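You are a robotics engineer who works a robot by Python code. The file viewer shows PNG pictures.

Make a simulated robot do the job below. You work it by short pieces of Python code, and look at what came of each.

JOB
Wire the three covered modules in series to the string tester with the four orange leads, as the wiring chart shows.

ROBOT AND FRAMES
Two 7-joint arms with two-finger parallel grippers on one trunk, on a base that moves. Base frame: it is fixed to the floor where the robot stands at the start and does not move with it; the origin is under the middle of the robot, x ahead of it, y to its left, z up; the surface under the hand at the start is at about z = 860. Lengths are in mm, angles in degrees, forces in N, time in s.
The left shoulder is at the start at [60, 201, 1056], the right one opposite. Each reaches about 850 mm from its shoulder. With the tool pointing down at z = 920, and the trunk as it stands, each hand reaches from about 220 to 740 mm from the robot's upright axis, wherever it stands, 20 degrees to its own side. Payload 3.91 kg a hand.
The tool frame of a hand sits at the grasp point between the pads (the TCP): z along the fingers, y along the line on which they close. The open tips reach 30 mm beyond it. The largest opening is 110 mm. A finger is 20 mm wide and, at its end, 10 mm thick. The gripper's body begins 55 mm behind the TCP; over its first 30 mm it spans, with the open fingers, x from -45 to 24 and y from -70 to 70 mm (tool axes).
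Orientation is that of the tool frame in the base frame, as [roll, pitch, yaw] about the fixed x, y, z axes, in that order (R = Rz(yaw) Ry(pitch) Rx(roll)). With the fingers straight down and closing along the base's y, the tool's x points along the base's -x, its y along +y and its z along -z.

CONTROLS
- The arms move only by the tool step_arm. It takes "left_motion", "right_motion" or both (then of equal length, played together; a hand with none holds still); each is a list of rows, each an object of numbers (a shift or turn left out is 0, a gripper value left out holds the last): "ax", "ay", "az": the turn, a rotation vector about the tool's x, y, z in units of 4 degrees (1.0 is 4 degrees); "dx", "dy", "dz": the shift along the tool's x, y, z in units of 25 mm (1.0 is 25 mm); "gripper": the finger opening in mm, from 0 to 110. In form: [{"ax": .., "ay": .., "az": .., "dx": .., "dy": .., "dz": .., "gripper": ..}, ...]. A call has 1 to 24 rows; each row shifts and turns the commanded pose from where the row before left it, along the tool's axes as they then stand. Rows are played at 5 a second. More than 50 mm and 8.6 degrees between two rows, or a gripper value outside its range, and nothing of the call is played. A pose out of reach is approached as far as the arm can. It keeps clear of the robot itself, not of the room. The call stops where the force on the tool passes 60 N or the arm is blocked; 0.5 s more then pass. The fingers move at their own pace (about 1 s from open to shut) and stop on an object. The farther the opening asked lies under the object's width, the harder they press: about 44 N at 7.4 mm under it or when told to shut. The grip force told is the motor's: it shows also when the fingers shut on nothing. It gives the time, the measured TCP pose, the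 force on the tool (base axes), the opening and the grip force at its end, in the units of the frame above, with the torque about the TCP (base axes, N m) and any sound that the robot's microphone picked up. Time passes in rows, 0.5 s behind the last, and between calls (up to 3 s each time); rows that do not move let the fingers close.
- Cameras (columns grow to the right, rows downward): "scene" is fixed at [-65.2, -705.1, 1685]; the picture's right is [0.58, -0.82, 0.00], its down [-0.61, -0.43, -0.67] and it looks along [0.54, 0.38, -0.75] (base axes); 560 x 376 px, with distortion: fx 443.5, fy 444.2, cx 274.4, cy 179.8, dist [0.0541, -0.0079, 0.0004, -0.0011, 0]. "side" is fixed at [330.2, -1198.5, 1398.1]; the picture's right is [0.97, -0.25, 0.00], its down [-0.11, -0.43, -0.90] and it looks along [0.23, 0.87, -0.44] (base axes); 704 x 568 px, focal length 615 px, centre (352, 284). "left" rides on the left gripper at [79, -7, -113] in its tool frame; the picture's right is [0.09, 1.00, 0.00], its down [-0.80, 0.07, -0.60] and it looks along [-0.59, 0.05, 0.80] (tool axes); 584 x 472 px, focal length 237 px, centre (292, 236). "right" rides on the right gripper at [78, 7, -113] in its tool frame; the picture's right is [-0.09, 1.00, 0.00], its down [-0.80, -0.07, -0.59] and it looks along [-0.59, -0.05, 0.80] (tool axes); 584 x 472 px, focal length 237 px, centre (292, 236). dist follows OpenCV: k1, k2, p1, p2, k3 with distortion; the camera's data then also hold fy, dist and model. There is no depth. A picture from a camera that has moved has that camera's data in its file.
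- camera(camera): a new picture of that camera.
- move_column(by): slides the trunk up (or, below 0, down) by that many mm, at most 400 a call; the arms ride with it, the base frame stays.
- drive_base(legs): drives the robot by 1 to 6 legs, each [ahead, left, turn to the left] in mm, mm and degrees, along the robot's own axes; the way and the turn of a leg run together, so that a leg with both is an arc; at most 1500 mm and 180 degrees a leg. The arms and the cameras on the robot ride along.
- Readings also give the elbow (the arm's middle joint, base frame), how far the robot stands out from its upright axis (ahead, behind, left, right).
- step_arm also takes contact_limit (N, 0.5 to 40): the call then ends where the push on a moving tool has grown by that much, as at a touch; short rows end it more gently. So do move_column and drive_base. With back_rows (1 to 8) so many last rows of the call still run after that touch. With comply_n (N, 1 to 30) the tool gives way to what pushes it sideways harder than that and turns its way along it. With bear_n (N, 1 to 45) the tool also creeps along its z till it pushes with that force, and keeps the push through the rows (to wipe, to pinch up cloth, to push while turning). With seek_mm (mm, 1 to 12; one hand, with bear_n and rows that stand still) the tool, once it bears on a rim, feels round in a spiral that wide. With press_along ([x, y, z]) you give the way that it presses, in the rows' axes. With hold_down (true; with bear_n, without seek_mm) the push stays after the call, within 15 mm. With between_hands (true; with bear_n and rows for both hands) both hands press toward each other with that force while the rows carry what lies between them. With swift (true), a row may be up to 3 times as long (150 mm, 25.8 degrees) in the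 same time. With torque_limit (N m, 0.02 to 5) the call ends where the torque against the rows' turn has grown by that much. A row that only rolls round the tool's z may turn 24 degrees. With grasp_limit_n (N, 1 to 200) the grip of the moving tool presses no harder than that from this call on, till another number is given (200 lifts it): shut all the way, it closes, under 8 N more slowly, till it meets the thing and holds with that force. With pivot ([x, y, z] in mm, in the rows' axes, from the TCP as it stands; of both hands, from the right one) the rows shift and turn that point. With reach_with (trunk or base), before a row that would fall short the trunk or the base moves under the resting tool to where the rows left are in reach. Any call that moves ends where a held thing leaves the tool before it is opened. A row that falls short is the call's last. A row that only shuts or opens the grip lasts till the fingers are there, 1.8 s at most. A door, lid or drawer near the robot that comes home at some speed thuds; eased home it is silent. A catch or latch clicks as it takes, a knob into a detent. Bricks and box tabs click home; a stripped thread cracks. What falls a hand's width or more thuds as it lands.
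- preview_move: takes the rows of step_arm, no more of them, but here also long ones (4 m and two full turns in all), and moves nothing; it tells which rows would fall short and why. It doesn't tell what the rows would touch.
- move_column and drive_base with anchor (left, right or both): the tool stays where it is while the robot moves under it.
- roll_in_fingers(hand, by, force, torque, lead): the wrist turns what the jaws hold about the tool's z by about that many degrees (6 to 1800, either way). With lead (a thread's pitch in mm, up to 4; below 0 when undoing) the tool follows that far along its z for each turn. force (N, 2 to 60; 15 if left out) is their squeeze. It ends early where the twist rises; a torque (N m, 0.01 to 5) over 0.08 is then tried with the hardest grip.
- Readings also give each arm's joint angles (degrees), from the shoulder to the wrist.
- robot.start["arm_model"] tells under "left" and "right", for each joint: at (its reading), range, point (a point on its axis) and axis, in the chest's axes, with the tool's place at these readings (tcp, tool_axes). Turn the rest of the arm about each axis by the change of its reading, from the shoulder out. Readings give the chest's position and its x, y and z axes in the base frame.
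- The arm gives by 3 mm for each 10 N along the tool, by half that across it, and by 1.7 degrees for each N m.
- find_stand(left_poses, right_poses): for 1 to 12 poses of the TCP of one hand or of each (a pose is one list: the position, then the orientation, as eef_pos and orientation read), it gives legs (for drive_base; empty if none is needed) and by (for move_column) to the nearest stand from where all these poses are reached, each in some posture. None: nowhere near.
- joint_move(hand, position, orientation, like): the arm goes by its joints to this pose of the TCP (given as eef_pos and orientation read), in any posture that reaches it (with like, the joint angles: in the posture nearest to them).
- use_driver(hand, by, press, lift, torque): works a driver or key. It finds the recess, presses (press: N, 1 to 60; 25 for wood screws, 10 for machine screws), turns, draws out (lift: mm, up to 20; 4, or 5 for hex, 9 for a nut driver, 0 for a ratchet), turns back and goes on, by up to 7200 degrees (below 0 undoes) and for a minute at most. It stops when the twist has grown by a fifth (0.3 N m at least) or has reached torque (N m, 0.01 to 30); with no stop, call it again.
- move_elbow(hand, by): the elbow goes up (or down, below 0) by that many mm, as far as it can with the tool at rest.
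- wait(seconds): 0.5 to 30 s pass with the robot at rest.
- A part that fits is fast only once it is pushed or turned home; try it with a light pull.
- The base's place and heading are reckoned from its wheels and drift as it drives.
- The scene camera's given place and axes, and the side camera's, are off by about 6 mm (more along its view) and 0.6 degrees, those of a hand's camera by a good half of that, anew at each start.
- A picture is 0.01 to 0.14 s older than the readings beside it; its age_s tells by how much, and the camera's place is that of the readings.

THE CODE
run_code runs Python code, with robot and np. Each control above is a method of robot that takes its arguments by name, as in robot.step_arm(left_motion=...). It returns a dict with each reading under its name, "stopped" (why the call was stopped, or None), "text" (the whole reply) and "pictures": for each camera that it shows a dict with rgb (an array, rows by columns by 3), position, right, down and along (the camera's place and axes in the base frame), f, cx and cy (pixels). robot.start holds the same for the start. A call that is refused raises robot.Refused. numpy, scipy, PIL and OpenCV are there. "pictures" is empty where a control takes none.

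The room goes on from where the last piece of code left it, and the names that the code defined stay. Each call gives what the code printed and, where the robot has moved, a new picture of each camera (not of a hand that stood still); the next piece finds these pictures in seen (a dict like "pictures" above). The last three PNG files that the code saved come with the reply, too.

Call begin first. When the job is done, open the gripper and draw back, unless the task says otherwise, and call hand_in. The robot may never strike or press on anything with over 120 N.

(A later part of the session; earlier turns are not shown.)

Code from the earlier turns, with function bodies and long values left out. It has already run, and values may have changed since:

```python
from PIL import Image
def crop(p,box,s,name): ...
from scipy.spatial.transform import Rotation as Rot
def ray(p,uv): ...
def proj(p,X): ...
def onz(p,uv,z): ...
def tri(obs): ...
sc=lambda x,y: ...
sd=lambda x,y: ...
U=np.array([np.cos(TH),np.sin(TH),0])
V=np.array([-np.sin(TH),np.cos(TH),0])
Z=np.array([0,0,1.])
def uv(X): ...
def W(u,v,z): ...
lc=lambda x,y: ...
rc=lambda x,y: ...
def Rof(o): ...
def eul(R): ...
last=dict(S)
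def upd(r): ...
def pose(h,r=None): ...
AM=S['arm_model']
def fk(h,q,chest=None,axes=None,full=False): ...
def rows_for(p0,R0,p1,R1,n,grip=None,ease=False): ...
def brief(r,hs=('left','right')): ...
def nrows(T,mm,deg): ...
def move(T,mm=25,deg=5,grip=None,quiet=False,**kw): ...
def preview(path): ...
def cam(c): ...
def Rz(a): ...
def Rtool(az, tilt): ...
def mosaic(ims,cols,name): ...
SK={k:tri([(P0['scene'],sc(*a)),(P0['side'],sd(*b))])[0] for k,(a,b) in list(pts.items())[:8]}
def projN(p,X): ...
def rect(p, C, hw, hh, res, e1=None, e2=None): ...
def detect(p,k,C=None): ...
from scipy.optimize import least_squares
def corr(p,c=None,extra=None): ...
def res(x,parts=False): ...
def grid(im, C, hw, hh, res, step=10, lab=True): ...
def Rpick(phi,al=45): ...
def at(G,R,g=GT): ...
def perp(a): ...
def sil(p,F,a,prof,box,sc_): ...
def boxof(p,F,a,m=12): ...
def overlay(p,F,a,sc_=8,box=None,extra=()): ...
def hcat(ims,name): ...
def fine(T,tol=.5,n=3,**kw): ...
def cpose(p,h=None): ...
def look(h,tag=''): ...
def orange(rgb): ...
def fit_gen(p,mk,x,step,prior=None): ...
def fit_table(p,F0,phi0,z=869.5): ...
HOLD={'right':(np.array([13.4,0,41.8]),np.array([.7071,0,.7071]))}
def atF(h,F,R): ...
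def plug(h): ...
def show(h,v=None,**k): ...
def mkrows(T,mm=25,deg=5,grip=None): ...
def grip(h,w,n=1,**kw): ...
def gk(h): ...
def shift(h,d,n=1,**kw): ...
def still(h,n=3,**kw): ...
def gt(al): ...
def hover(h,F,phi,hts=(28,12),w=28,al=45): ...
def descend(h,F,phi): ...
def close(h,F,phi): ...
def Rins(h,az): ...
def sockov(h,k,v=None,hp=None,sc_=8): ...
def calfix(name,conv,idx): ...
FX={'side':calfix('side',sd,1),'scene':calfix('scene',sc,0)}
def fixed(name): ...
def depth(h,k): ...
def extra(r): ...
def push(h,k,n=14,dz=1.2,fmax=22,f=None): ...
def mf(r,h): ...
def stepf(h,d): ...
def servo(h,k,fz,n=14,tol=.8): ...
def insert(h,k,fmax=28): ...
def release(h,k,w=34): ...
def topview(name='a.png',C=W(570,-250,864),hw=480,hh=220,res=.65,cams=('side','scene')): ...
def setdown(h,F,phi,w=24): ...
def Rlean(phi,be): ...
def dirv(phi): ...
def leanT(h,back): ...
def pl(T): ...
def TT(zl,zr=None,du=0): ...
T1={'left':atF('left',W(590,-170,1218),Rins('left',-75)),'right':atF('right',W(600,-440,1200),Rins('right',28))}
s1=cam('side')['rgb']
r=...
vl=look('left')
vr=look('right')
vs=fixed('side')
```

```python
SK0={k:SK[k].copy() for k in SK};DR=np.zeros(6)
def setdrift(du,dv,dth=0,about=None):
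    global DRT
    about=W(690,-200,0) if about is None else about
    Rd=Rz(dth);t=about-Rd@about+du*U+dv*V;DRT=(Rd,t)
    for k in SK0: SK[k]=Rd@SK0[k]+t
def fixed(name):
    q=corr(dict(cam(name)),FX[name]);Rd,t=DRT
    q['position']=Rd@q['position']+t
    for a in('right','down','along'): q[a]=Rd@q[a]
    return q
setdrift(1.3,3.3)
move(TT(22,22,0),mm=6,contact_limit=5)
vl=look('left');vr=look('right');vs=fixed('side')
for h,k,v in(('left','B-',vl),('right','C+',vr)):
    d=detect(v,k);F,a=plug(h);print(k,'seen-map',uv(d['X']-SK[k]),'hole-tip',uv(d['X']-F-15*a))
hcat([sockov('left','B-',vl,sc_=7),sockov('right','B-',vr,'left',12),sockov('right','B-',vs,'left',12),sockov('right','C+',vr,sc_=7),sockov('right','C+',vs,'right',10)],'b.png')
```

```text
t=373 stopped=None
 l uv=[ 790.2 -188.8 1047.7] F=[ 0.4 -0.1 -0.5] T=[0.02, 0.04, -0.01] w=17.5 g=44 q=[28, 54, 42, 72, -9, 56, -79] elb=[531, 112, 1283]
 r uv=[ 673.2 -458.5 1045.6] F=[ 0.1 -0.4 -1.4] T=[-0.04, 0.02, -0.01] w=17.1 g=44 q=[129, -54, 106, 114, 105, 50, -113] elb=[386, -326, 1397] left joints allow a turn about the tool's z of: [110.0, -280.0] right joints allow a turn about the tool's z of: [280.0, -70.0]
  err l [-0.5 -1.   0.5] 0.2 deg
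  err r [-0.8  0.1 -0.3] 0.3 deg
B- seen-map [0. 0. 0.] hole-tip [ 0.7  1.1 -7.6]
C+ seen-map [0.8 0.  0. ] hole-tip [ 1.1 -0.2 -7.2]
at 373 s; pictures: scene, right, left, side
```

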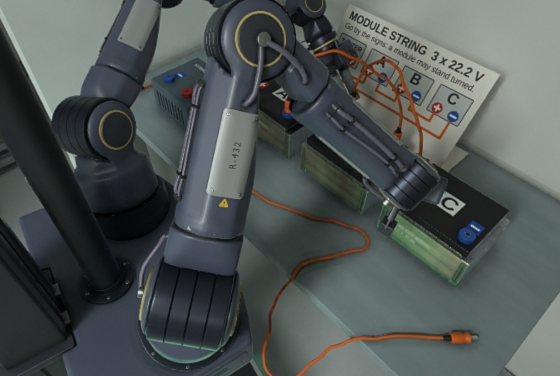

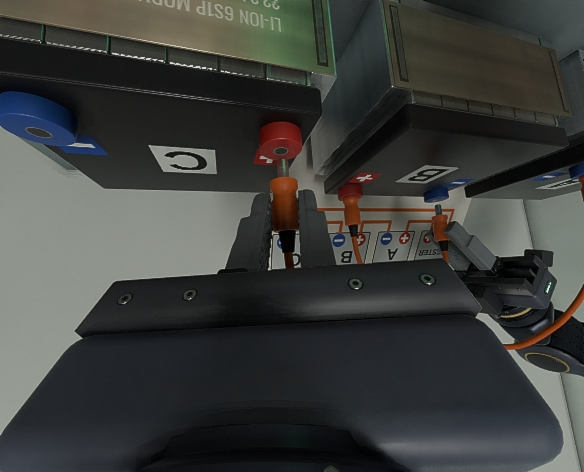

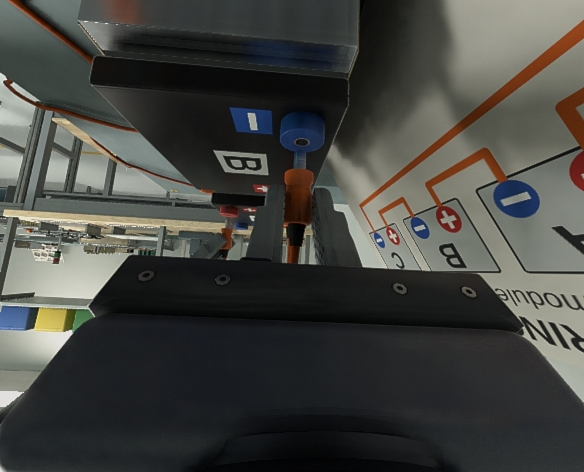

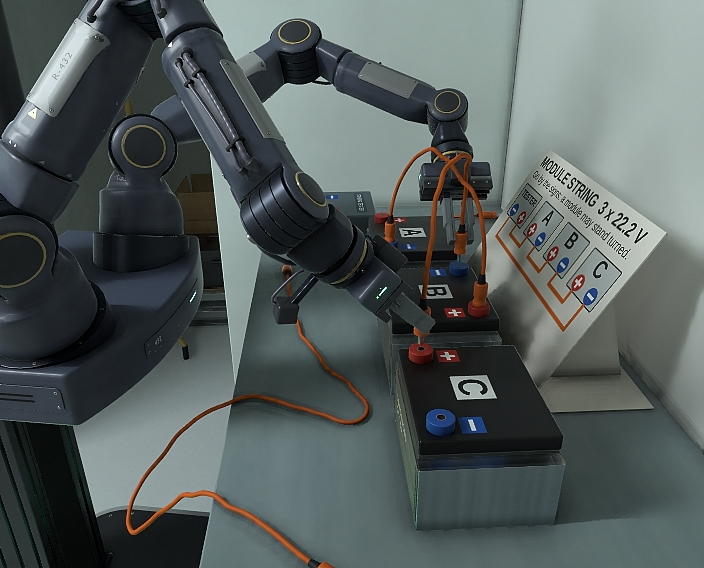

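View /workdir/runs/start0/b.png

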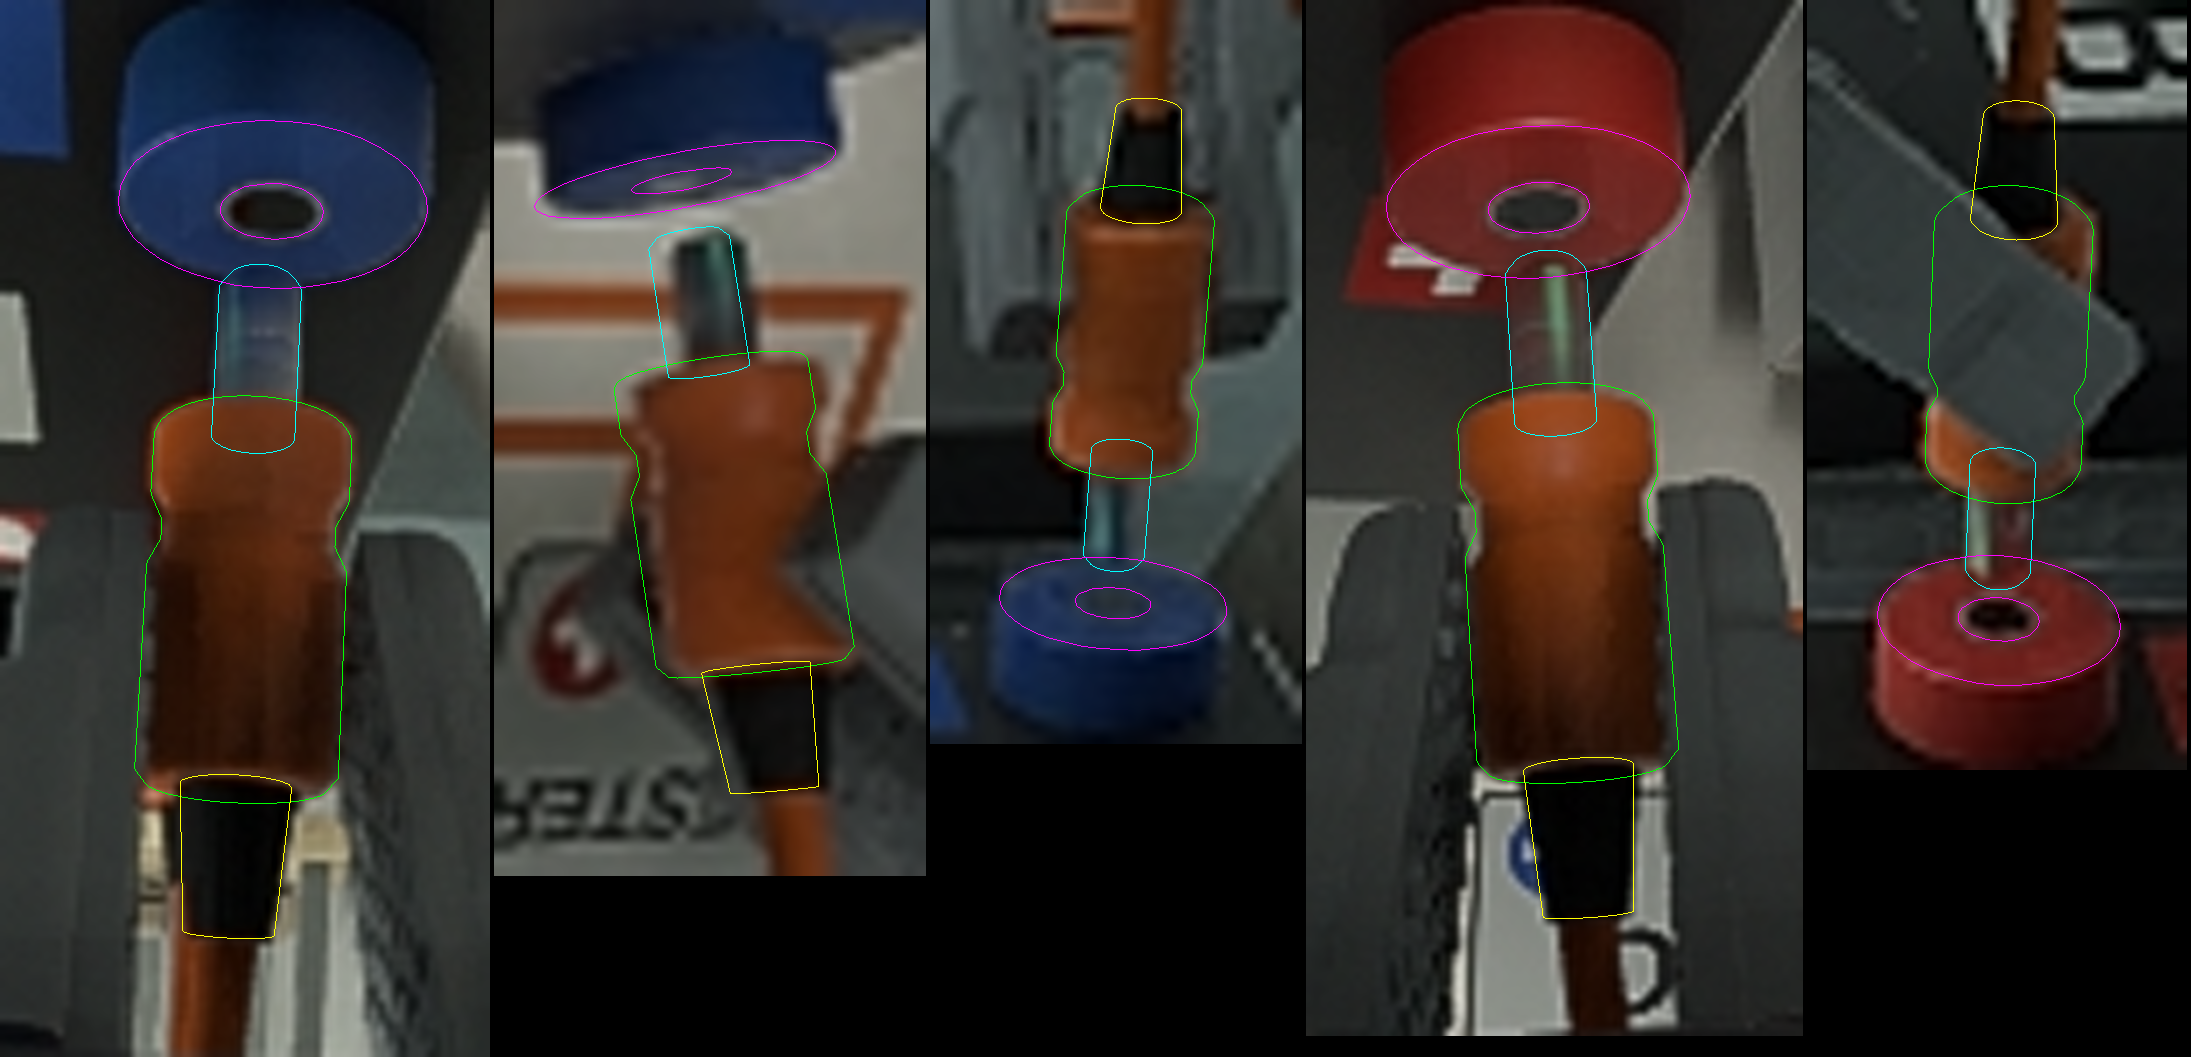

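```python
shift('left',0.9*U-1.4*V)
ok=insert('left','B-')
print(ok)
vl=look('left');vr=look('right');vs=fixed('side')
hcat([sockov('left','B-',vl,sc_=7),sockov('right','B-',vr,'left',12),sockov('right','B-',vs,'left',12)],'c.png')
if ok: release('left','B-')
```

```text
0 [ 0.6 -1.9 20.3] [ 0.2  0.  -0.6] [0.02, -0.01, -0.01] 17.5 
1 [-0.5 -1.2 19.2] [-0.2  0.2 -1. ] [0.01, 0.0, -0.01] 17.5 
2 [ 0.4 -2.9 17.6] [ 0.  -0.1 -0.4] [0.01, 0.0, 0.02] 17.5 
3 [ 0.2 -2.3 16. ] [ 0.4 -0.  -0.4] [-0.01, 0.0, 0.02] 17.5 
4 [ 0.1 -3.2 14.4] [-0.   0.1 -0.1] [0.01, -0.01, -0.01] 17.5 
5 [ 1.3 -1.5 13.3] [-0.4  0.   0.6] [0.06, -0.02, -0.02] 17.5 
6 [ 0.5 -1.2 13. ] [-1.2  2.4  3.6] [0.02, 0.01, 0.02] 17.5 
7 [-0.2 -1.1 11. ] [-0.9  2.7  2.5] [0.09, 0.0, -0.02] 17.5 
8 [ 0.6 -0.7  9.8] [-1.7  3.4  4. ] [0.13, 0.07, 0.01] 17.5 
9 [-0.2 -0.9  8.4] [-0.5  2.8  5.3] [0.07, 0.02, -0.01] 17.5 
10 [0.3 0.  7.9] [-1.3  2.1  4.4] [0.05, 0.06, -0.04] 17.5 
11 [ 0.3 -0.3  5.6] [0.1 0.8 4.9] [-0.06, 0.01, -0.03] 17.5 
12 [ 0.3 -0.2  5.1] [-1.   2.   7.9] [-0.04, 0.07, -0.07] 17.5 
13 [-0.2 -1.3  4.7] [-0.8  1.6 11.3] [-0.15, 0.07, -0.03] 17.5 
14 [-0.2 -1.2  4.2] [-0.9  1.5 13.1] [-0.18, 0.09, -0.03] 17.5 
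15 [-0.6  0.3  3.8] [-1.   1.5 17. ] [-0.23, 0.08, -0.02] 17.5 
16 [ 0.6  0.  -0.3] [-1.   1.2 14. ] [-0.23, 0.05, -0.04] 17.5 snap
17 [ 0.6 -0.4 -0.3] [ 0.1 -0.3 16. ] [-0.28, 0.04, 0.01] 17.5 
18 [ 0.5 -0.4 -0.4] [ 0.2  0.1 19.5] [-0.25, 0.1, 0.0] 17.5 
True
   [ 0.6 -0.5 -0.3] [ 0.1 -0.1 14.3] [-0.24, 0.07, 0.04] 
   [ 0.6 -0.6 -0.4] [ 1.1 -1.3  7.3] [-0.21, 0.01, 0.05] 
   [ 0.5 -0.6 -0.4] [ 1.9 -1.8  1.3] [-0.14, -0.07, 0.05] 
   [ 0.4 -0.6 -0.3] [ 2.5 -2.7 -2.2] [-0.1, -0.07, 0.07] 
   [-0.5 -0.3 -1.9] [ 1.4 -1.2 -2.9] [-0.05, -0.06, 0.06] 
   [-0.5 -0.2 -1.9] [ 0.6 -0.4 -6.8] [0.07, -0.05, 0.02] 
   [-0.6 -0.3 -1.9] [-1.9  1.3 -5.2] [0.17, 0.0, -0.02] 
   [-0.5 -0.3 -1.9] [-0.6  0.1 -4.2] [0.11, 0.02, -0.02] 
   [-0.5 -0.2 -2. ] [ 0.1 -0.2  1.1] [0.01, -0.01, 0.01] 
t=403 stopped=None
 l uv=[ 790.2 -188.2 1022.4] F=[ 0.9  0.5 -0.6] T=[0.0, 0.02, 0.02] w=34.4 g=0 q=[29, 56, 41, 72, -10, 54, -81] elb=[539, 118, 1267] left joints allow a turn about the tool's z of: [110.0, -290.0]
at 403 s; pictures: scene, left, side, c.png
```

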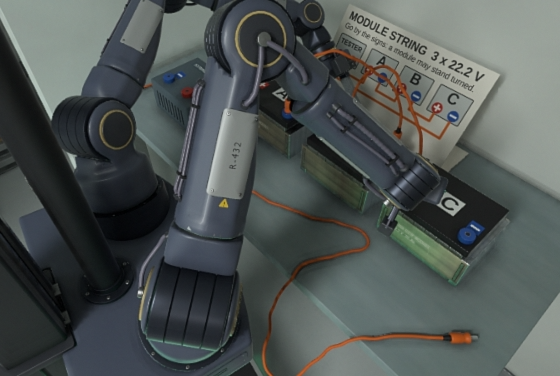

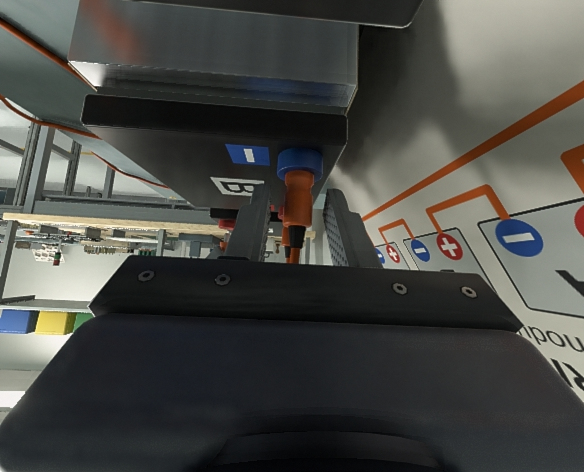

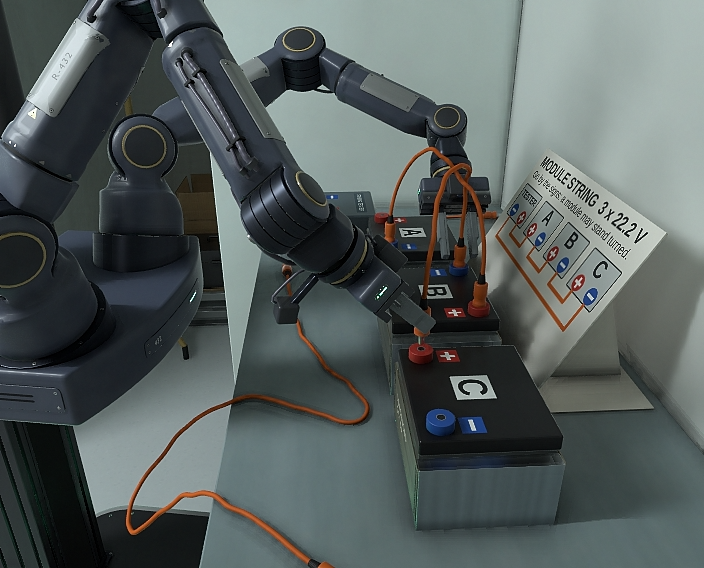

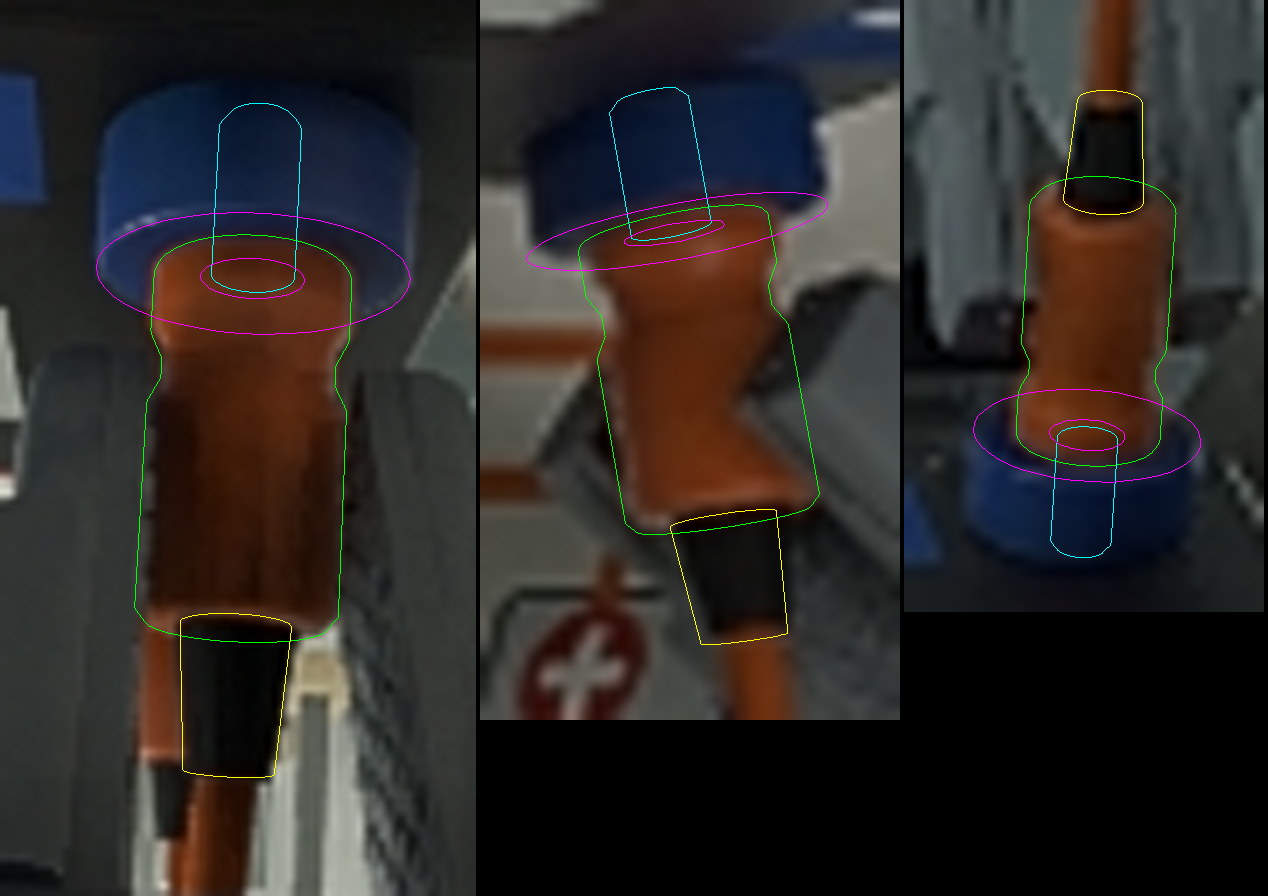

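```python
p,R=pose('left');move({'left':(p-60*R[:,2],R)},mm=10,contact_limit=5)
p,R=pose('right');r=preview([{'right':(p-42*Z,R)}])
vr=look('right');d=detect(vr,'C+');F,a=plug('right');print('hole-tip',uv(d['X']-F-15*a))
if 'short' not in r['text']:
    ok=insert('right','C+');print(ok)
    vr=look('right');vs=fixed('side')
    hcat([sockov('right','C+',vr,sc_=7),sockov('right','C+',vs,'right',10)],'a.png')
    if ok: release('right','C+')
```

```text
t=406 stopped=None
 l uv=[ 791.  -144.2 1063.4] F=[-0.3  1.2  0.2] T=[-0.02, 0.0, -0.03] w=34.4 g=0 q=[32, 51, 43, 70, -8, 61, -82] elb=[516, 134, 1289] left joints allow a turn about the tool's z of: [110.0, -280.0]
  err l [ 0.9  1.3 -1.1] 0.2 deg
every row is in reach
hole-tip [-1.  -0.5 -6.8]
0 [ 0.2 -1.2 19.6] [ 0.3 -0.3 -0.2] [-0.01, 0.0, 0.0] 17.1 
1 [-0.7  0.8 18.3] [ 0.3 -0.  -0.4] [-0.01, -0.01, -0.02] 17.1 
2 [-0.  -0.5 16.9] [ 0.1 -0.3  0.1] [0.03, 0.03, 0.0] 17.1 
3 [ 0.6 -0.9 14.3] [ 0.1  0.  -0.6] [0.0, 0.02, 0.02] 17.1 
4 [-0.2 -0.7 14.1] [ 0.2 -0.1 -0.1] [0.01, 0.04, -0.03] 17.1 
5 [ 1.3 -0.2 13.3] [ 0.2 -1.2  0.5] [-0.08, -0.05, -0.01] 17.1 
6 [ 0.6 -0.6 11.2] [ 0.3 -1.6 -0.1] [-0.12, -0.01, -0.09] 17.1 
7 [-0.  -1.4 10.7] [ 0.8 -0.3  2.2] [-0.07, -0.05, 0.01] 17.1 
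8 [-0.1 -1.4 10.2] [ 1.  -1.1  3.4] [-0.08, -0.08, -0.06] 17.1 
9 [ 1.2 -0.9  6.8] [ 0.7 -1.3  4.8] [-0.06, -0.09, -0.03] 17.1 
10 [ 0.1 -0.7  4.3] [0.5 0.1 4.3] [0.02, -0.13, -0.03] 17.1 
11 [ 0.1 -0.8  3.9] [0.3 0.8 6. ] [0.1, -0.18, 0.02] 17.1 
12 [ 0.5 -1.   4.4] [-1.1 -0.3  9.2] [0.03, -0.12, 0.0] 17.1 
13 [ 0.1 -1.5  3.3] [-0.7 -1.3 13.1] [-0.04, -0.22, 0.0] 17.1 
14 [ 0.  -1.7  2.8] [-0.9  0.4 14.8] [0.05, -0.24, 0.05] 17.1 
15 [ 0.4 -1.8 -0. ] [ 0.6  0.2 14.5] [0.04, -0.31, 0.02] 17.1 snap
16 [-1.  -1.  -1.2] [-0.3  1.1 15.7] [0.06, -0.27, 0.02] 17.1 
17 [-1.1 -0.9 -1.3] [ 0.6  0.2 18.2] [0.04, -0.25, 0.0] 17.1 
True
   [-1.  -0.9 -1.2] [ 1.1 -0.2 13. ] [0.06, -0.24, -0.01] 
   [-1.  -0.9 -1.2] [-0.4 -0.1  6. ] [0.01, -0.14, -0.04] 
   [-0.9 -1.  -1.2] [ 0.5  1.4 -1.1] [0.08, -0.07, 0.04] 
   [-0.1 -1.  -1.2] [ 0.4 -0.5 -5.3] [-0.03, 0.03, -0.01] 
   [-0.2 -1.  -1.2] [ 0.1 -1.7 -5.4] [-0.05, 0.03, -0.04] 
   [-0.1 -0.9 -1.1] [-1.   0.8 -6. ] [0.02, 0.05, 0.01] 
   [-0.1 -1.1 -1.2] [ 1.6  0.5 -2.4] [0.01, -0.01, -0.02] 
   [-0.2 -1.  -1.2] [ 2.5 -0.2 -1.1] [0.0, -0.05, -0.03] 
   [-0.1 -0.8 -1.1] [-1.1  0.3 -4. ] [-0.01, 0.09, 0.04] 
   [-0.2 -1.  -1.1] [ 0.8 -0.2 -2.9] [0.0, 0.01, -0.01] 
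   [-0.1 -0.9 -1.1] [-1.2  0.6  1.8] [-0.02, 0.03, 0.02] 
   [-0.1 -0.9 -1.1] [-1.3  0.4  2.8] [0.01, -0.04, 0.01] 
   [-0.1 -0.9 -1.1] [ 0.6 -1.4 -3.1] [-0.04, 0.04, -0.01] 
   [-0.1 -0.8 -1.1] [ 2.1 -0.4 -2.2] [-0.08, -0.04, -0.02] 
   [-0.1 -0.8 -1.1] [-0.7 -0.1  1.8] [-0.03, 0.03, 0.04] 
t=439 stopped=None
 r uv=[ 675.2 -459.7 1021.5] F=[0.2 0.4 0.2] T=[0.0, -0.03, 0.03] w=34.1 g=0 q=[129, -70, 98, 115, 114, 65, -111] elb=[419, -271, 1331] right joints allow a turn about the tool's z of: [280.0, -60.0]
at 439 s; pictures: scene, right, left, side, a.png
```

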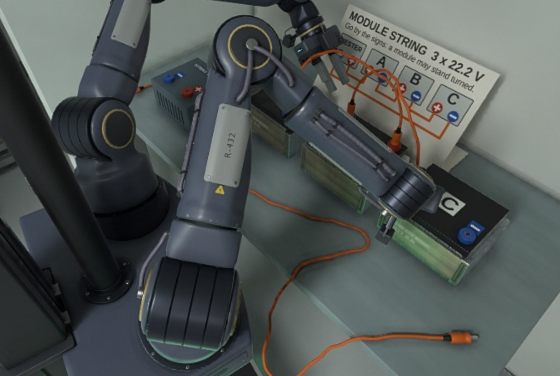

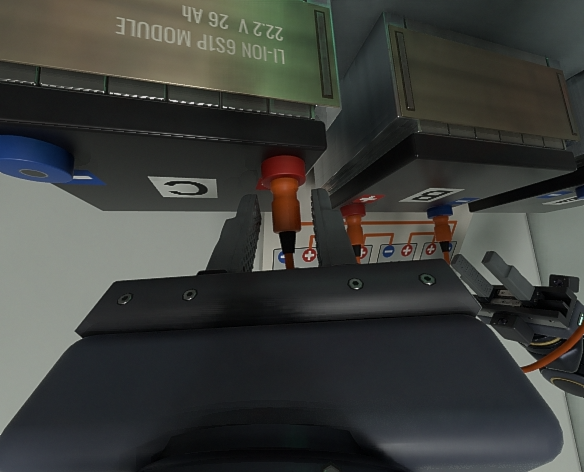

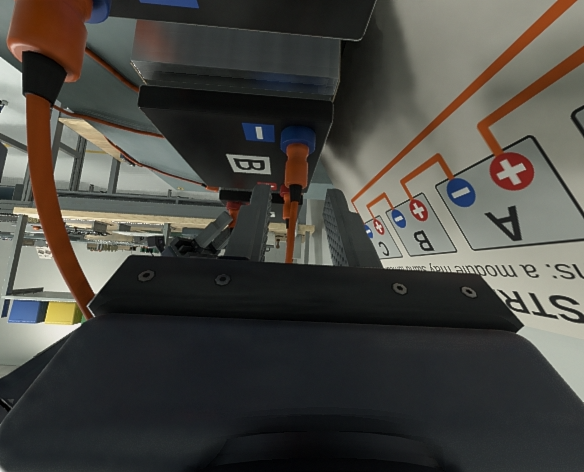

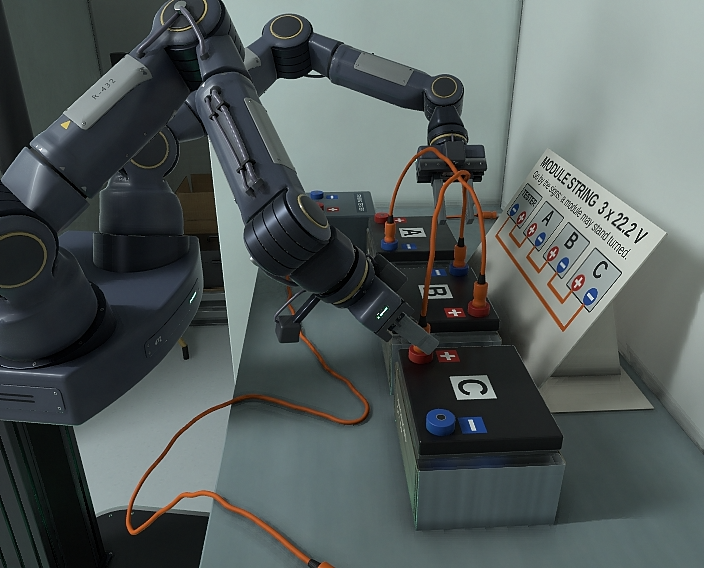

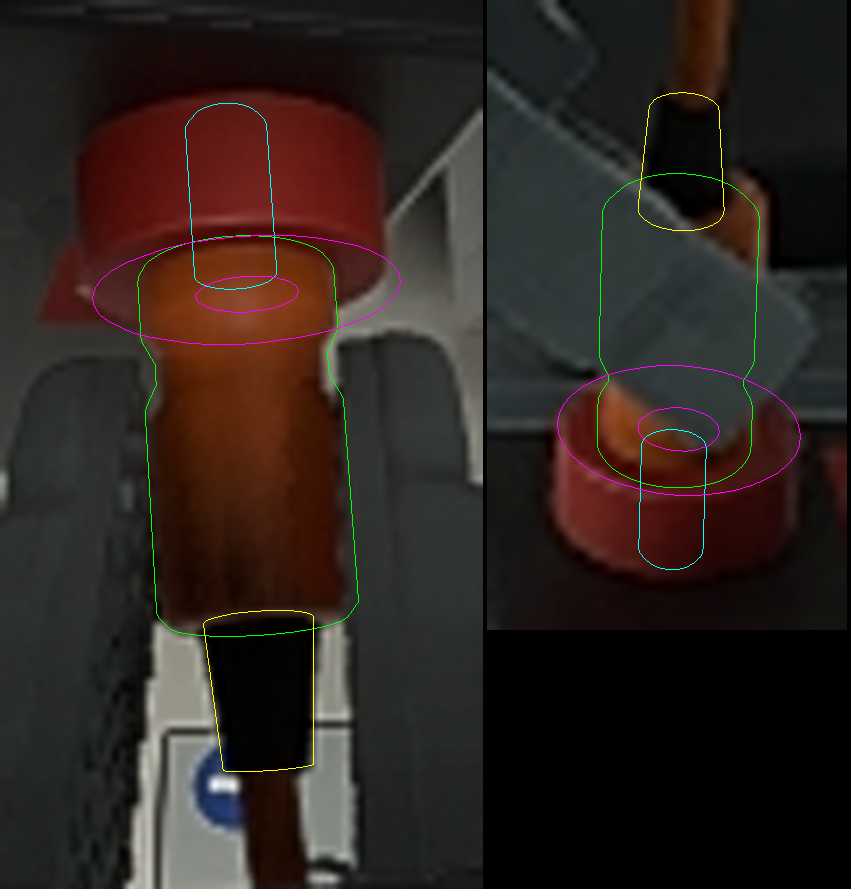

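```python
p,R=pose('right');move({'right':(p-60*R[:,2],R)},mm=10,contact_limit=5)
p,R=pose('right');move({'right':(W(590,-490,1180),R)},mm=20)
p,R=pose('left');move({'left':(W(785,-20,1150),R)},mm=15,contact_limit=6)
T1={'left':(W(720,60,1170),Rtool(-40,10))};T2={'left':(W(690,170,1130),Rtool(50,5))}
r=preview([T1,T2])
if 'short' not in r['text']:
    move(T1,grip={'left':110});move(T2)
    vl=look('left');C=W(740,330,864);im,X=rect(vl,C,160,330,.6);Image.fromarray(grid(im,C,160,330,.6,20)).save('b.png')
```

```text
t=442 stopped=None
 r uv=[ 634.3 -473.5 1064. ] F=[-0.4  0.8  0.5] T=[0.01, 0.03, -0.01] w=34.1 g=0 q=[124, -64, 89, 120, 106, 68, -111] elb=[395, -274, 1365] right joints allow a turn about the tool's z of: [290.0, -60.0]
  err r [-0.7  0.6  0.3] 0.1 deg
t=443 stopped=None
 r uv=[ 588.5 -490.7 1177.9] F=[ 0.3  0.2 -0.3] T=[-0.01, 0.02, -0.02] w=34.1 g=0 q=[111, -55, 67, 118, 85, 75, -98] elb=[323, -269, 1410] right joints allow a turn about the tool's z of: [270.0, -70.0]
  err r [-1.5 -0.7 -2.1] 0.0 deg
t=450 stopped=None
 l uv=[ 786.1  -21.2 1152.1] F=[-0.4  0.2 -0.1] T=[0.01, 0.01, 0.03] w=34.4 g=0 q=[41, 44, 46, 59, -4, 82, -87] elb=[476, 165, 1316] left joints allow a turn about the tool's z of: [100.0, -280.0]
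  err l [ 1.1 -1.2  2.1] 0.0 deg
every row is in reach
t=454 stopped=None
 l uv=[ 719.6   60.4 1170.6] F=[-0.2 -1.1 -0.4] T=[0.01, 0.0, -0.04] w=109.6 g=0 q=[32, 19, 26, 79, -23, 74, -34] elb=[382, 114, 1418] left joints allow a turn about the tool's z of: [150.0, -220.0]
  err l [-0.4  0.4  0.6] 0.3 deg
t=458 stopped=None
 l uv=[ 690.2  169.5 1129.5] F=[ 0.5 -0.4 -0.6] T=[0.01, -0.02, -0.02] w=109.6 g=0 q=[31, 18, 9, 81, -26, 70, 43] elb=[376, 113, 1422] left joints allow a turn about the tool's z of: [230.0, -140.0]
  err l [ 0.2 -0.5 -0.5] 0.4 deg
at 458 s; pictures: scene, right, left, side, b.png
```

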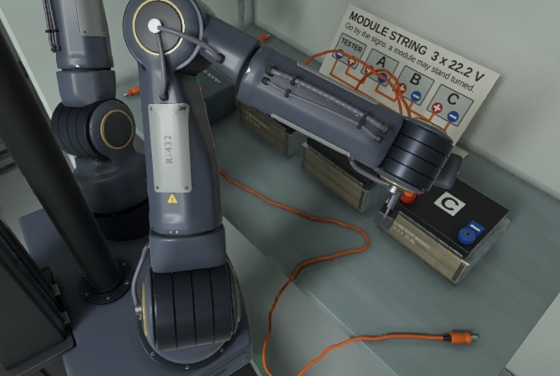

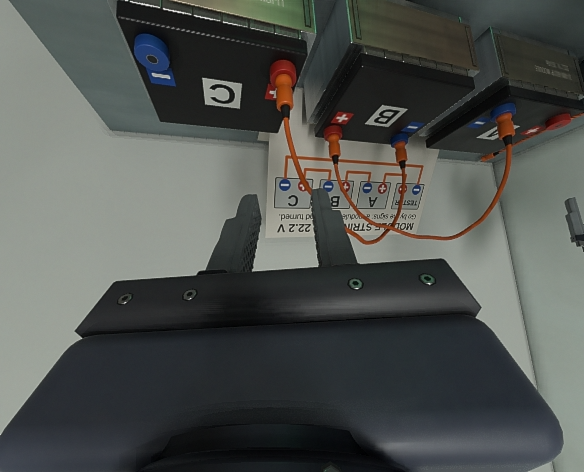

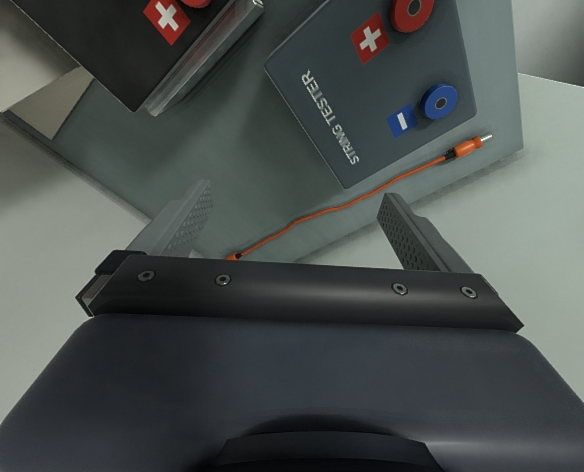

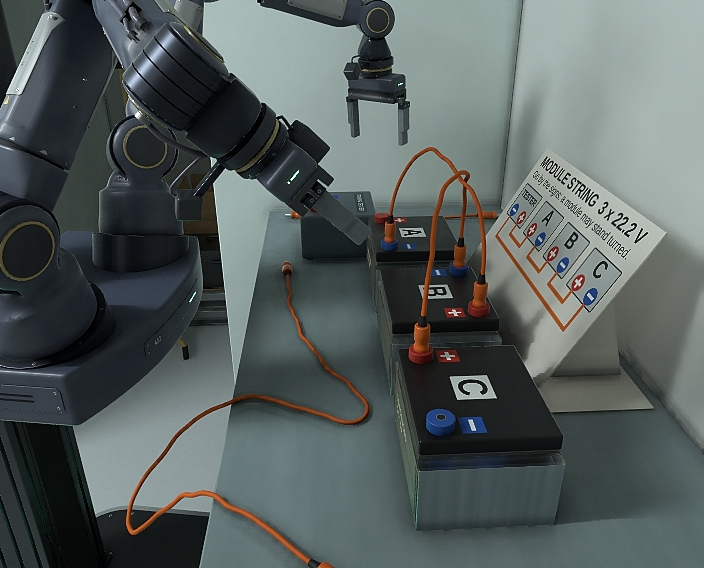

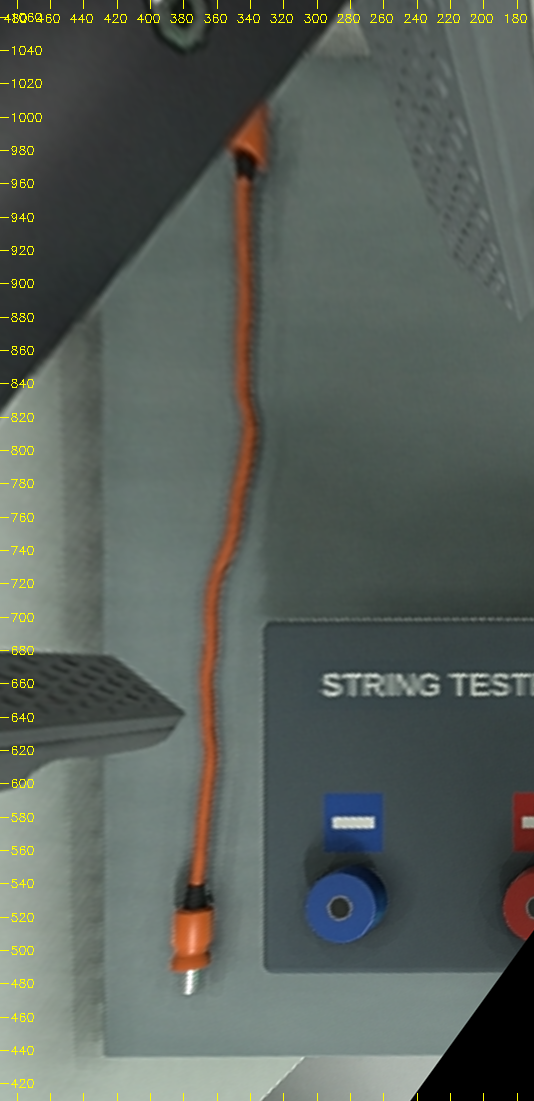

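```python
T={'left':(W(560,-10,1230),Rtool(0,5)),'right':(W(560,-480,1260),Rtool(10,25))}
r=preview([T])
if 'short' not in r['text']:
    move(T,grip={'left':50,'right':50})
    r=upd(robot.drive_base(legs=[[0,0,10],[-110,0,0]]));brief(r);print(r['robot x, y, heading'],uv(r['chest position']),r['stands out'])
```

```text
every row is in reach
t=460 stopped=None
 l uv=[ 558.8  -11.2 1231.9] F=[ 0.1  0.4 -0.3] T=[0.01, 0.01, -0.01] w=50.5 g=0 q=[17, -7, 23, 102, -19, 81, 17] elb=[240, 82, 1457]
 r uv=[ 560.7 -480.9 1260.1] F=[0.4 0.3 0.1] T=[-0.01, -0.02, 0.02] w=50.2 g=0 q=[108, -61, 54, 99, 61, 92, -66] elb=[317, -234, 1384] left joints allow a turn about the tool's z of: [190.0, -160.0] right joints allow a turn about the tool's z of: [240.0, -160.0]
  err l [-1.2 -1.2  1.9] 0.2 deg
  err r [ 0.7 -0.9  0.1] 0.3 deg
t=462 stopped=None
 l uv=[ 410.8   54.5 1231.4] F=[-0.6  0.4  0.7] T=[0.02, 0.02, -0.02] w=50.5 g=0 q=[17, -7, 23, 102, -19, 81, 17] elb=[81, 88, 1455]
 r uv=[ 490.4 -410.7 1260.2] F=[ 0.3  0.8 -0.1] T=[-0.02, 0.01, -0.04] w=50.2 g=0 q=[108, -61, 54, 99, 61, 92, -67] elb=[212, -207, 1387]
[19.0, -223.8, -11.8] [  61.7 -217.  1136.5] [462.0, 287.0, 370.0, 293.0]
at 462 s; pictures: scene, right, left, side
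```

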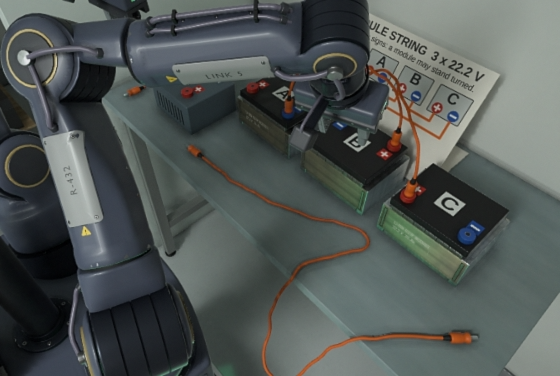

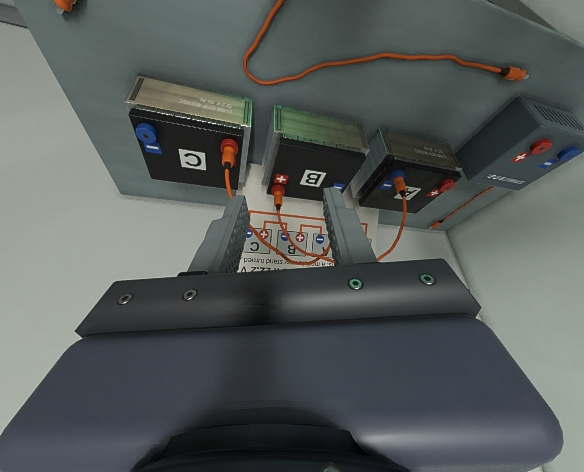

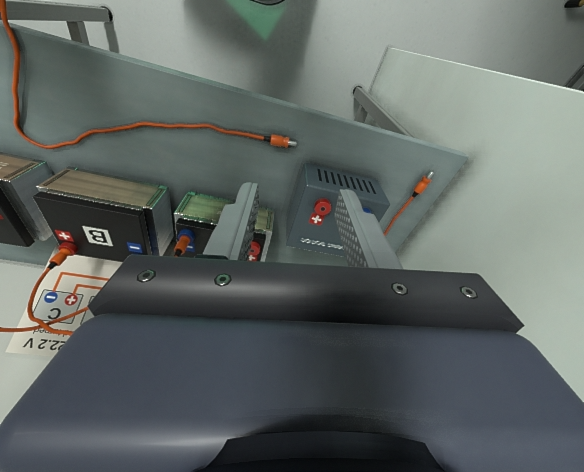

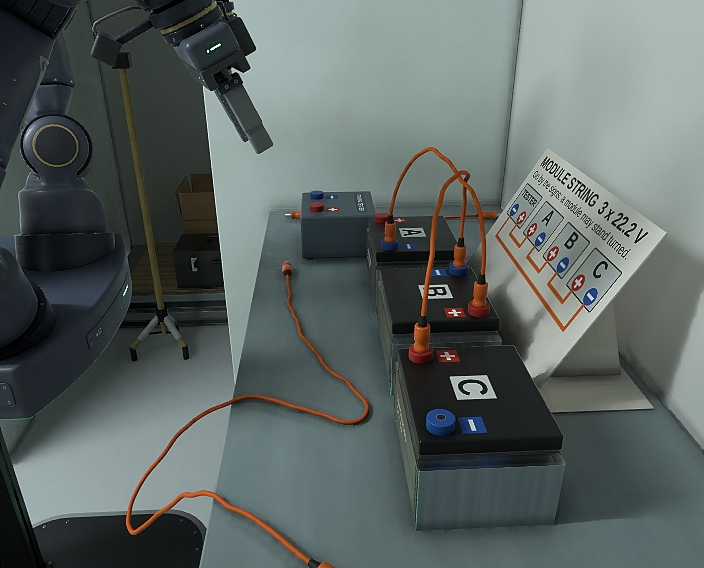

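```python
def ik(h,p,R,q0):
    lo,hi=np.array(AM[h]['range']).T
    def rs(q):
        pp,RR=fk(h,q);return np.r_[pp-p,300*Rot.from_matrix(R.T@RR).as_rotvec(),.02*(q-q0)]
    s=least_squares(rs,np.clip(q0,lo+1,hi-1),bounds=(lo,hi));return s.x,np.linalg.norm(s.fun[:6])
Tp,TR=W(480,-440,1220),Rtool(0,10)
q1,e=ik('right',Tp,TR,np.array([0,15,15,85,-20,85,15.]));print(q1,e)
q0=np.array(last['right_joint angles'])
for s in np.linspace(0,1,9):
    p,R,Pj,A=fk('right',q0+(q1-q0)*s,full=True);print(uv(p),uv(Pj[3]),uv(Pj[5]))
```

```text
[  0.4   4.8  14.6  96.8 -23.8  74.7  18. ] 0.002969212857031076
[ 489.3 -410.2 1261.3] [ 209.2 -207.3 1385.8] [ 407.8 -439.9 1447.1]
[ 448.2 -410.6 1304.4] [ 139.3 -233.9 1419.8] [ 360.  -444.1 1486.4]
[ 413.7 -424.6 1328. ] [  81.5 -278.8 1442.5] [ 323.8 -464.1 1507.9]
[ 392.5 -445.9 1333.4] [  42.4 -336.1 1455.5] [ 306.5 -491.6 1513.8]
[ 387.4 -466.7 1323.8] [  25.7 -398.  1460.9] [ 310.6 -516.4 1507.3]
[ 397.7 -480.3 1303.4] [  32.1 -455.8 1461.1] [ 333.8 -529.1 1491.9]
[ 419.8 -481.7 1276.5] [  58.8 -501.5 1458.7] [ 369.8 -522.4 1471.1]
[ 448.8 -468.4 1247.5] [ 100.1 -528.7 1455.7] [ 409.9 -492.5 1447.3]
[ 480. -440. 1220.] [ 148.3 -533.2 1453.5] [ 444.3 -440.  1421.9]
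at 462 s; pictures: none, as the robot has not moved
```

```python
r=upd(robot.joint_move(hand='right',position=list(map(float,Tp)),orientation=list(map(float,eul(TR))),like=list(map(float,q1))));brief(r)
r=upd(robot.drive_base(legs=[[0,200,0]]));brief(r);print(r['robot x, y, heading'],uv(r['chest position']),r['stands out'])
move({'left':(W(590,190,1100),Rtool(0,0)),'right':(W(580,-130,1120),Rtool(30,10))},grip={'left':110,'right':110})
def reloc(vs_,ks=('T-','T+','A+','C-')):
    A=[];B=[]
    for v in vs_:
        for k in ks:
            d=detect(v,k)
            if d and d['score']>.6:
                print(v['hand'],k,uv(d['X']-SK0[k]),'%.2f'%d['score']);A.append(SK0[k]);B.append(d['X'])
    return np.array(A),np.array(B)
vl=look('left');vr=look('right');A_,B_=reloc([vl,vr])
```

```text
t=466 stopped=None
 l uv=[ 410.2   52.5 1232.6] F=[-0.2  0.2  0.1] T=[0.0, 0.0, 0.01] w=50.5 g=0 q=[17, -7, 23, 102, -19, 81, 17] elb=[82, 88, 1456]
 r uv=[ 480.8 -441.  1221. ] F=[0.2 0.2 0.1] T=[-0.02, -0.01, 0.03] w=50.2 g=0 q=[1, 4, 15, 97, -24, 75, 18] elb=[146, -532, 1455]
t=468 stopped=None
 l uv=[ 412.1  250.4 1232.1] F=[0.5 0.1 0. ] T=[-0.02, -0.02, 0.01] w=50.5 g=0 q=[17, -7, 23, 102, -19, 81, 17] elb=[82, 287, 1458]
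 r uv=[ 480.3 -243.8 1220.5] F=[-0.1  0.3 -0.1] T=[0.01, 0.01, 0.0] w=50.2 g=0 q=[1, 4, 15, 97, -24, 75, 18] elb=[145, -337, 1451]
[54.6, -29.2, -11.9] [  60.6  -19.3 1137. ] [454.0, 287.0, 369.0, 387.0]
t=471 stopped=None
 l uv=[ 590.5  190.7 1097. ] F=[-0.3  0.  -0.4] T=[-0.04, -0.03, -0.01] w=109.9 g=0 q=[9, 34, 22, 81, -33, 74, 22] elb=[307, 303, 1390]
 r uv=[ 579.6 -130.8 1120.8] F=[0.1 0.6 0.7] T=[-0.02, 0.03, 0.0] w=109.6 g=0 q=[-4, 31, 19, 87, -30, 63, 3] elb=[294, -311, 1413] left joints allow a turn about the tool's z of: [210.0, -210.0] right joints allow a turn about the tool's z of: [230.0, -190.0]
  err l [ 0.5  0.7 -3. ] 0.2 deg
  err r [-0.4 -0.8  0.8] 0.1 deg
left T- [ 2.1 -0.9  0. ] 0.79
left T+ [ 1.5 -0.5  0. ] 0.82
right T+ [ 1.3 -1.7  0. ] 0.65
at 471 s; pictures: scene, right, left, side
```

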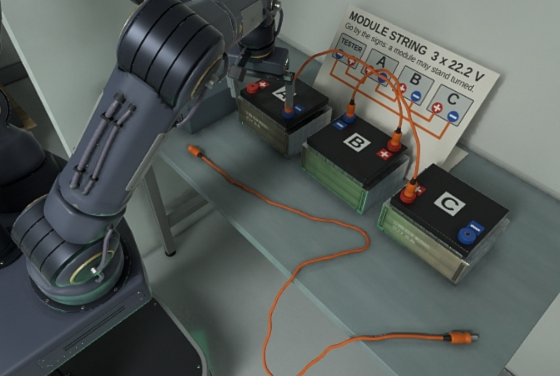

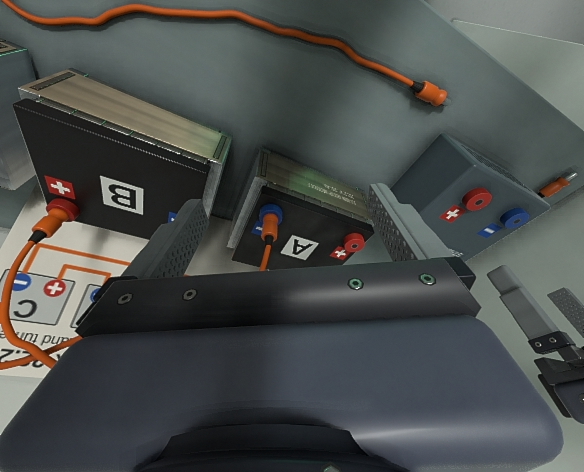

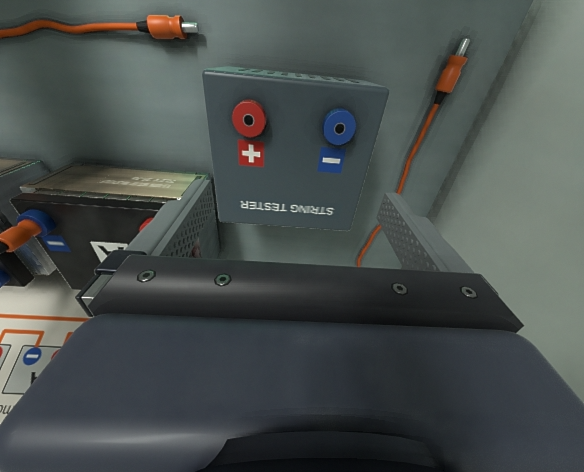

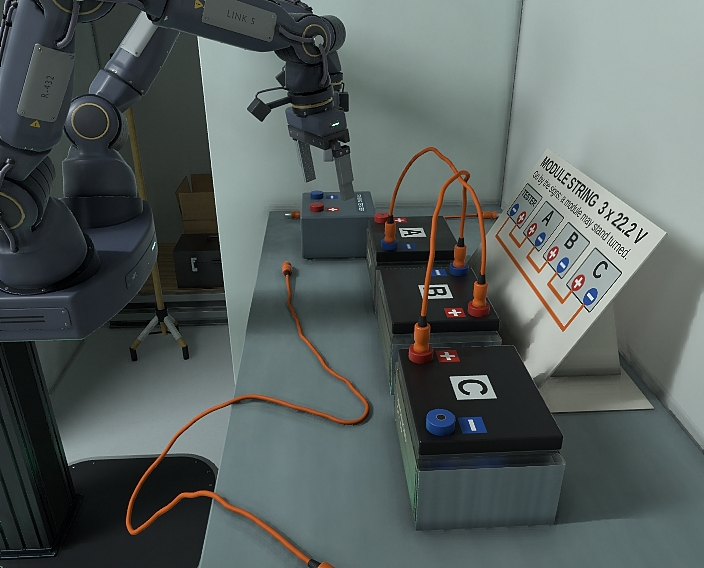

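```python
r=upd(robot.drive_base(legs=[[0,-100,0]]));print(r['robot x, y, heading'],r['stands out'])
move({'left':(W(580,220,1090),Rtool(0,0)),'right':(W(480,-330,1150),Rtool(30,10))})
vl=look('left');A_,B_=reloc([vl]);dd=uv((B_-A_).mean(0));setdrift(dd[0],dd[1]);print('drift',dd)
F3,a,xx=fit_table(vl,W(491,368,869.5),180);print(xx);phi3=xx[2]
def Rside(phi,be):
    # vertical grasp rolled about the plug's axis; be>0 points the fingers to the plug's right-hand side
    return Rot.from_rotvec(np.radians(-be)*dirv(phi)).as_matrix()@Rpick(phi,0)
print(np.round(uv(Rside(180,12)[:,2]),2).tolist(),np.round(uv(Rside(90,12)[:,2]),2).tolist())
C=W(560,330,864);im,X=rect(vl,C,140,140,.3);hcat([grid(im,C,140,140,.3,20),overlay(vl,F3,a)],'a.png')
HOLD['left']=(np.array([22,0,26.]),np.array([1.,0,0]))
path=[{'left':atF('left',F3+90*Z-19*V,Rside(phi3,12))},{'left':atF('left',F3,Rside(phi3,12))},{'left':atF('left',W(490,355,950),Rside(180,20))},{'left':atF('left',W(500,345,1200),Rside(180,45))},{'left':atF('left',W(500,335,1450),Rside(180,70))},{'left':atF('left',W(590,200,1450),Rside(90,70))},{'left':atF('left',W(600,-110,1450),Rside(90,70))},{'left':atF('left',W(600,-110,1300),Rside(90,50))},{'left':atF('left',W(590,200,1010),Rside(90,0))}]
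r=preview(path)
```

```text
[35.3, -131.6, -11.9] [577.0, 287.0, 399.0, 364.0]
t=475 stopped=None
 l uv=[ 581.2  219.9 1088.4] F=[-0.3 -0.2  0.3] T=[0.01, -0.03, 0.01] w=109.9 g=0 q=[22, 31, 19, 78, -31, 73, 4] elb=[283, 243, 1391]
 r uv=[ 480.7 -329.8 1150.1] F=[-0.1  0.3 -0.3] T=[0.01, -0.05, 0.01] w=109.6 g=0 q=[8, 8, 19, 106, -21, 62, -12] elb=[167, -443, 1454] left joints allow a turn about the tool's z of: [190.0, -180.0] right joints allow a turn about the tool's z of: [190.0, -160.0]
  err l [ 1.2 -0.1 -1.6] 0.1 deg
  err r [0.7 0.2 0.1] 0.1 deg
left T- [ 1.5 -1.5  0. ] 0.82
left T+ [ 1.3 -1.2  0. ] 0.82
drift [ 1.4 -1.3  0. ]
[497.2 369.5 176. ]
[0.0, 0.21, -0.98] [0.21, -0.0, -0.98]
every row is in reach
at 475 s; pictures: scene, right, left, side, a.png
```

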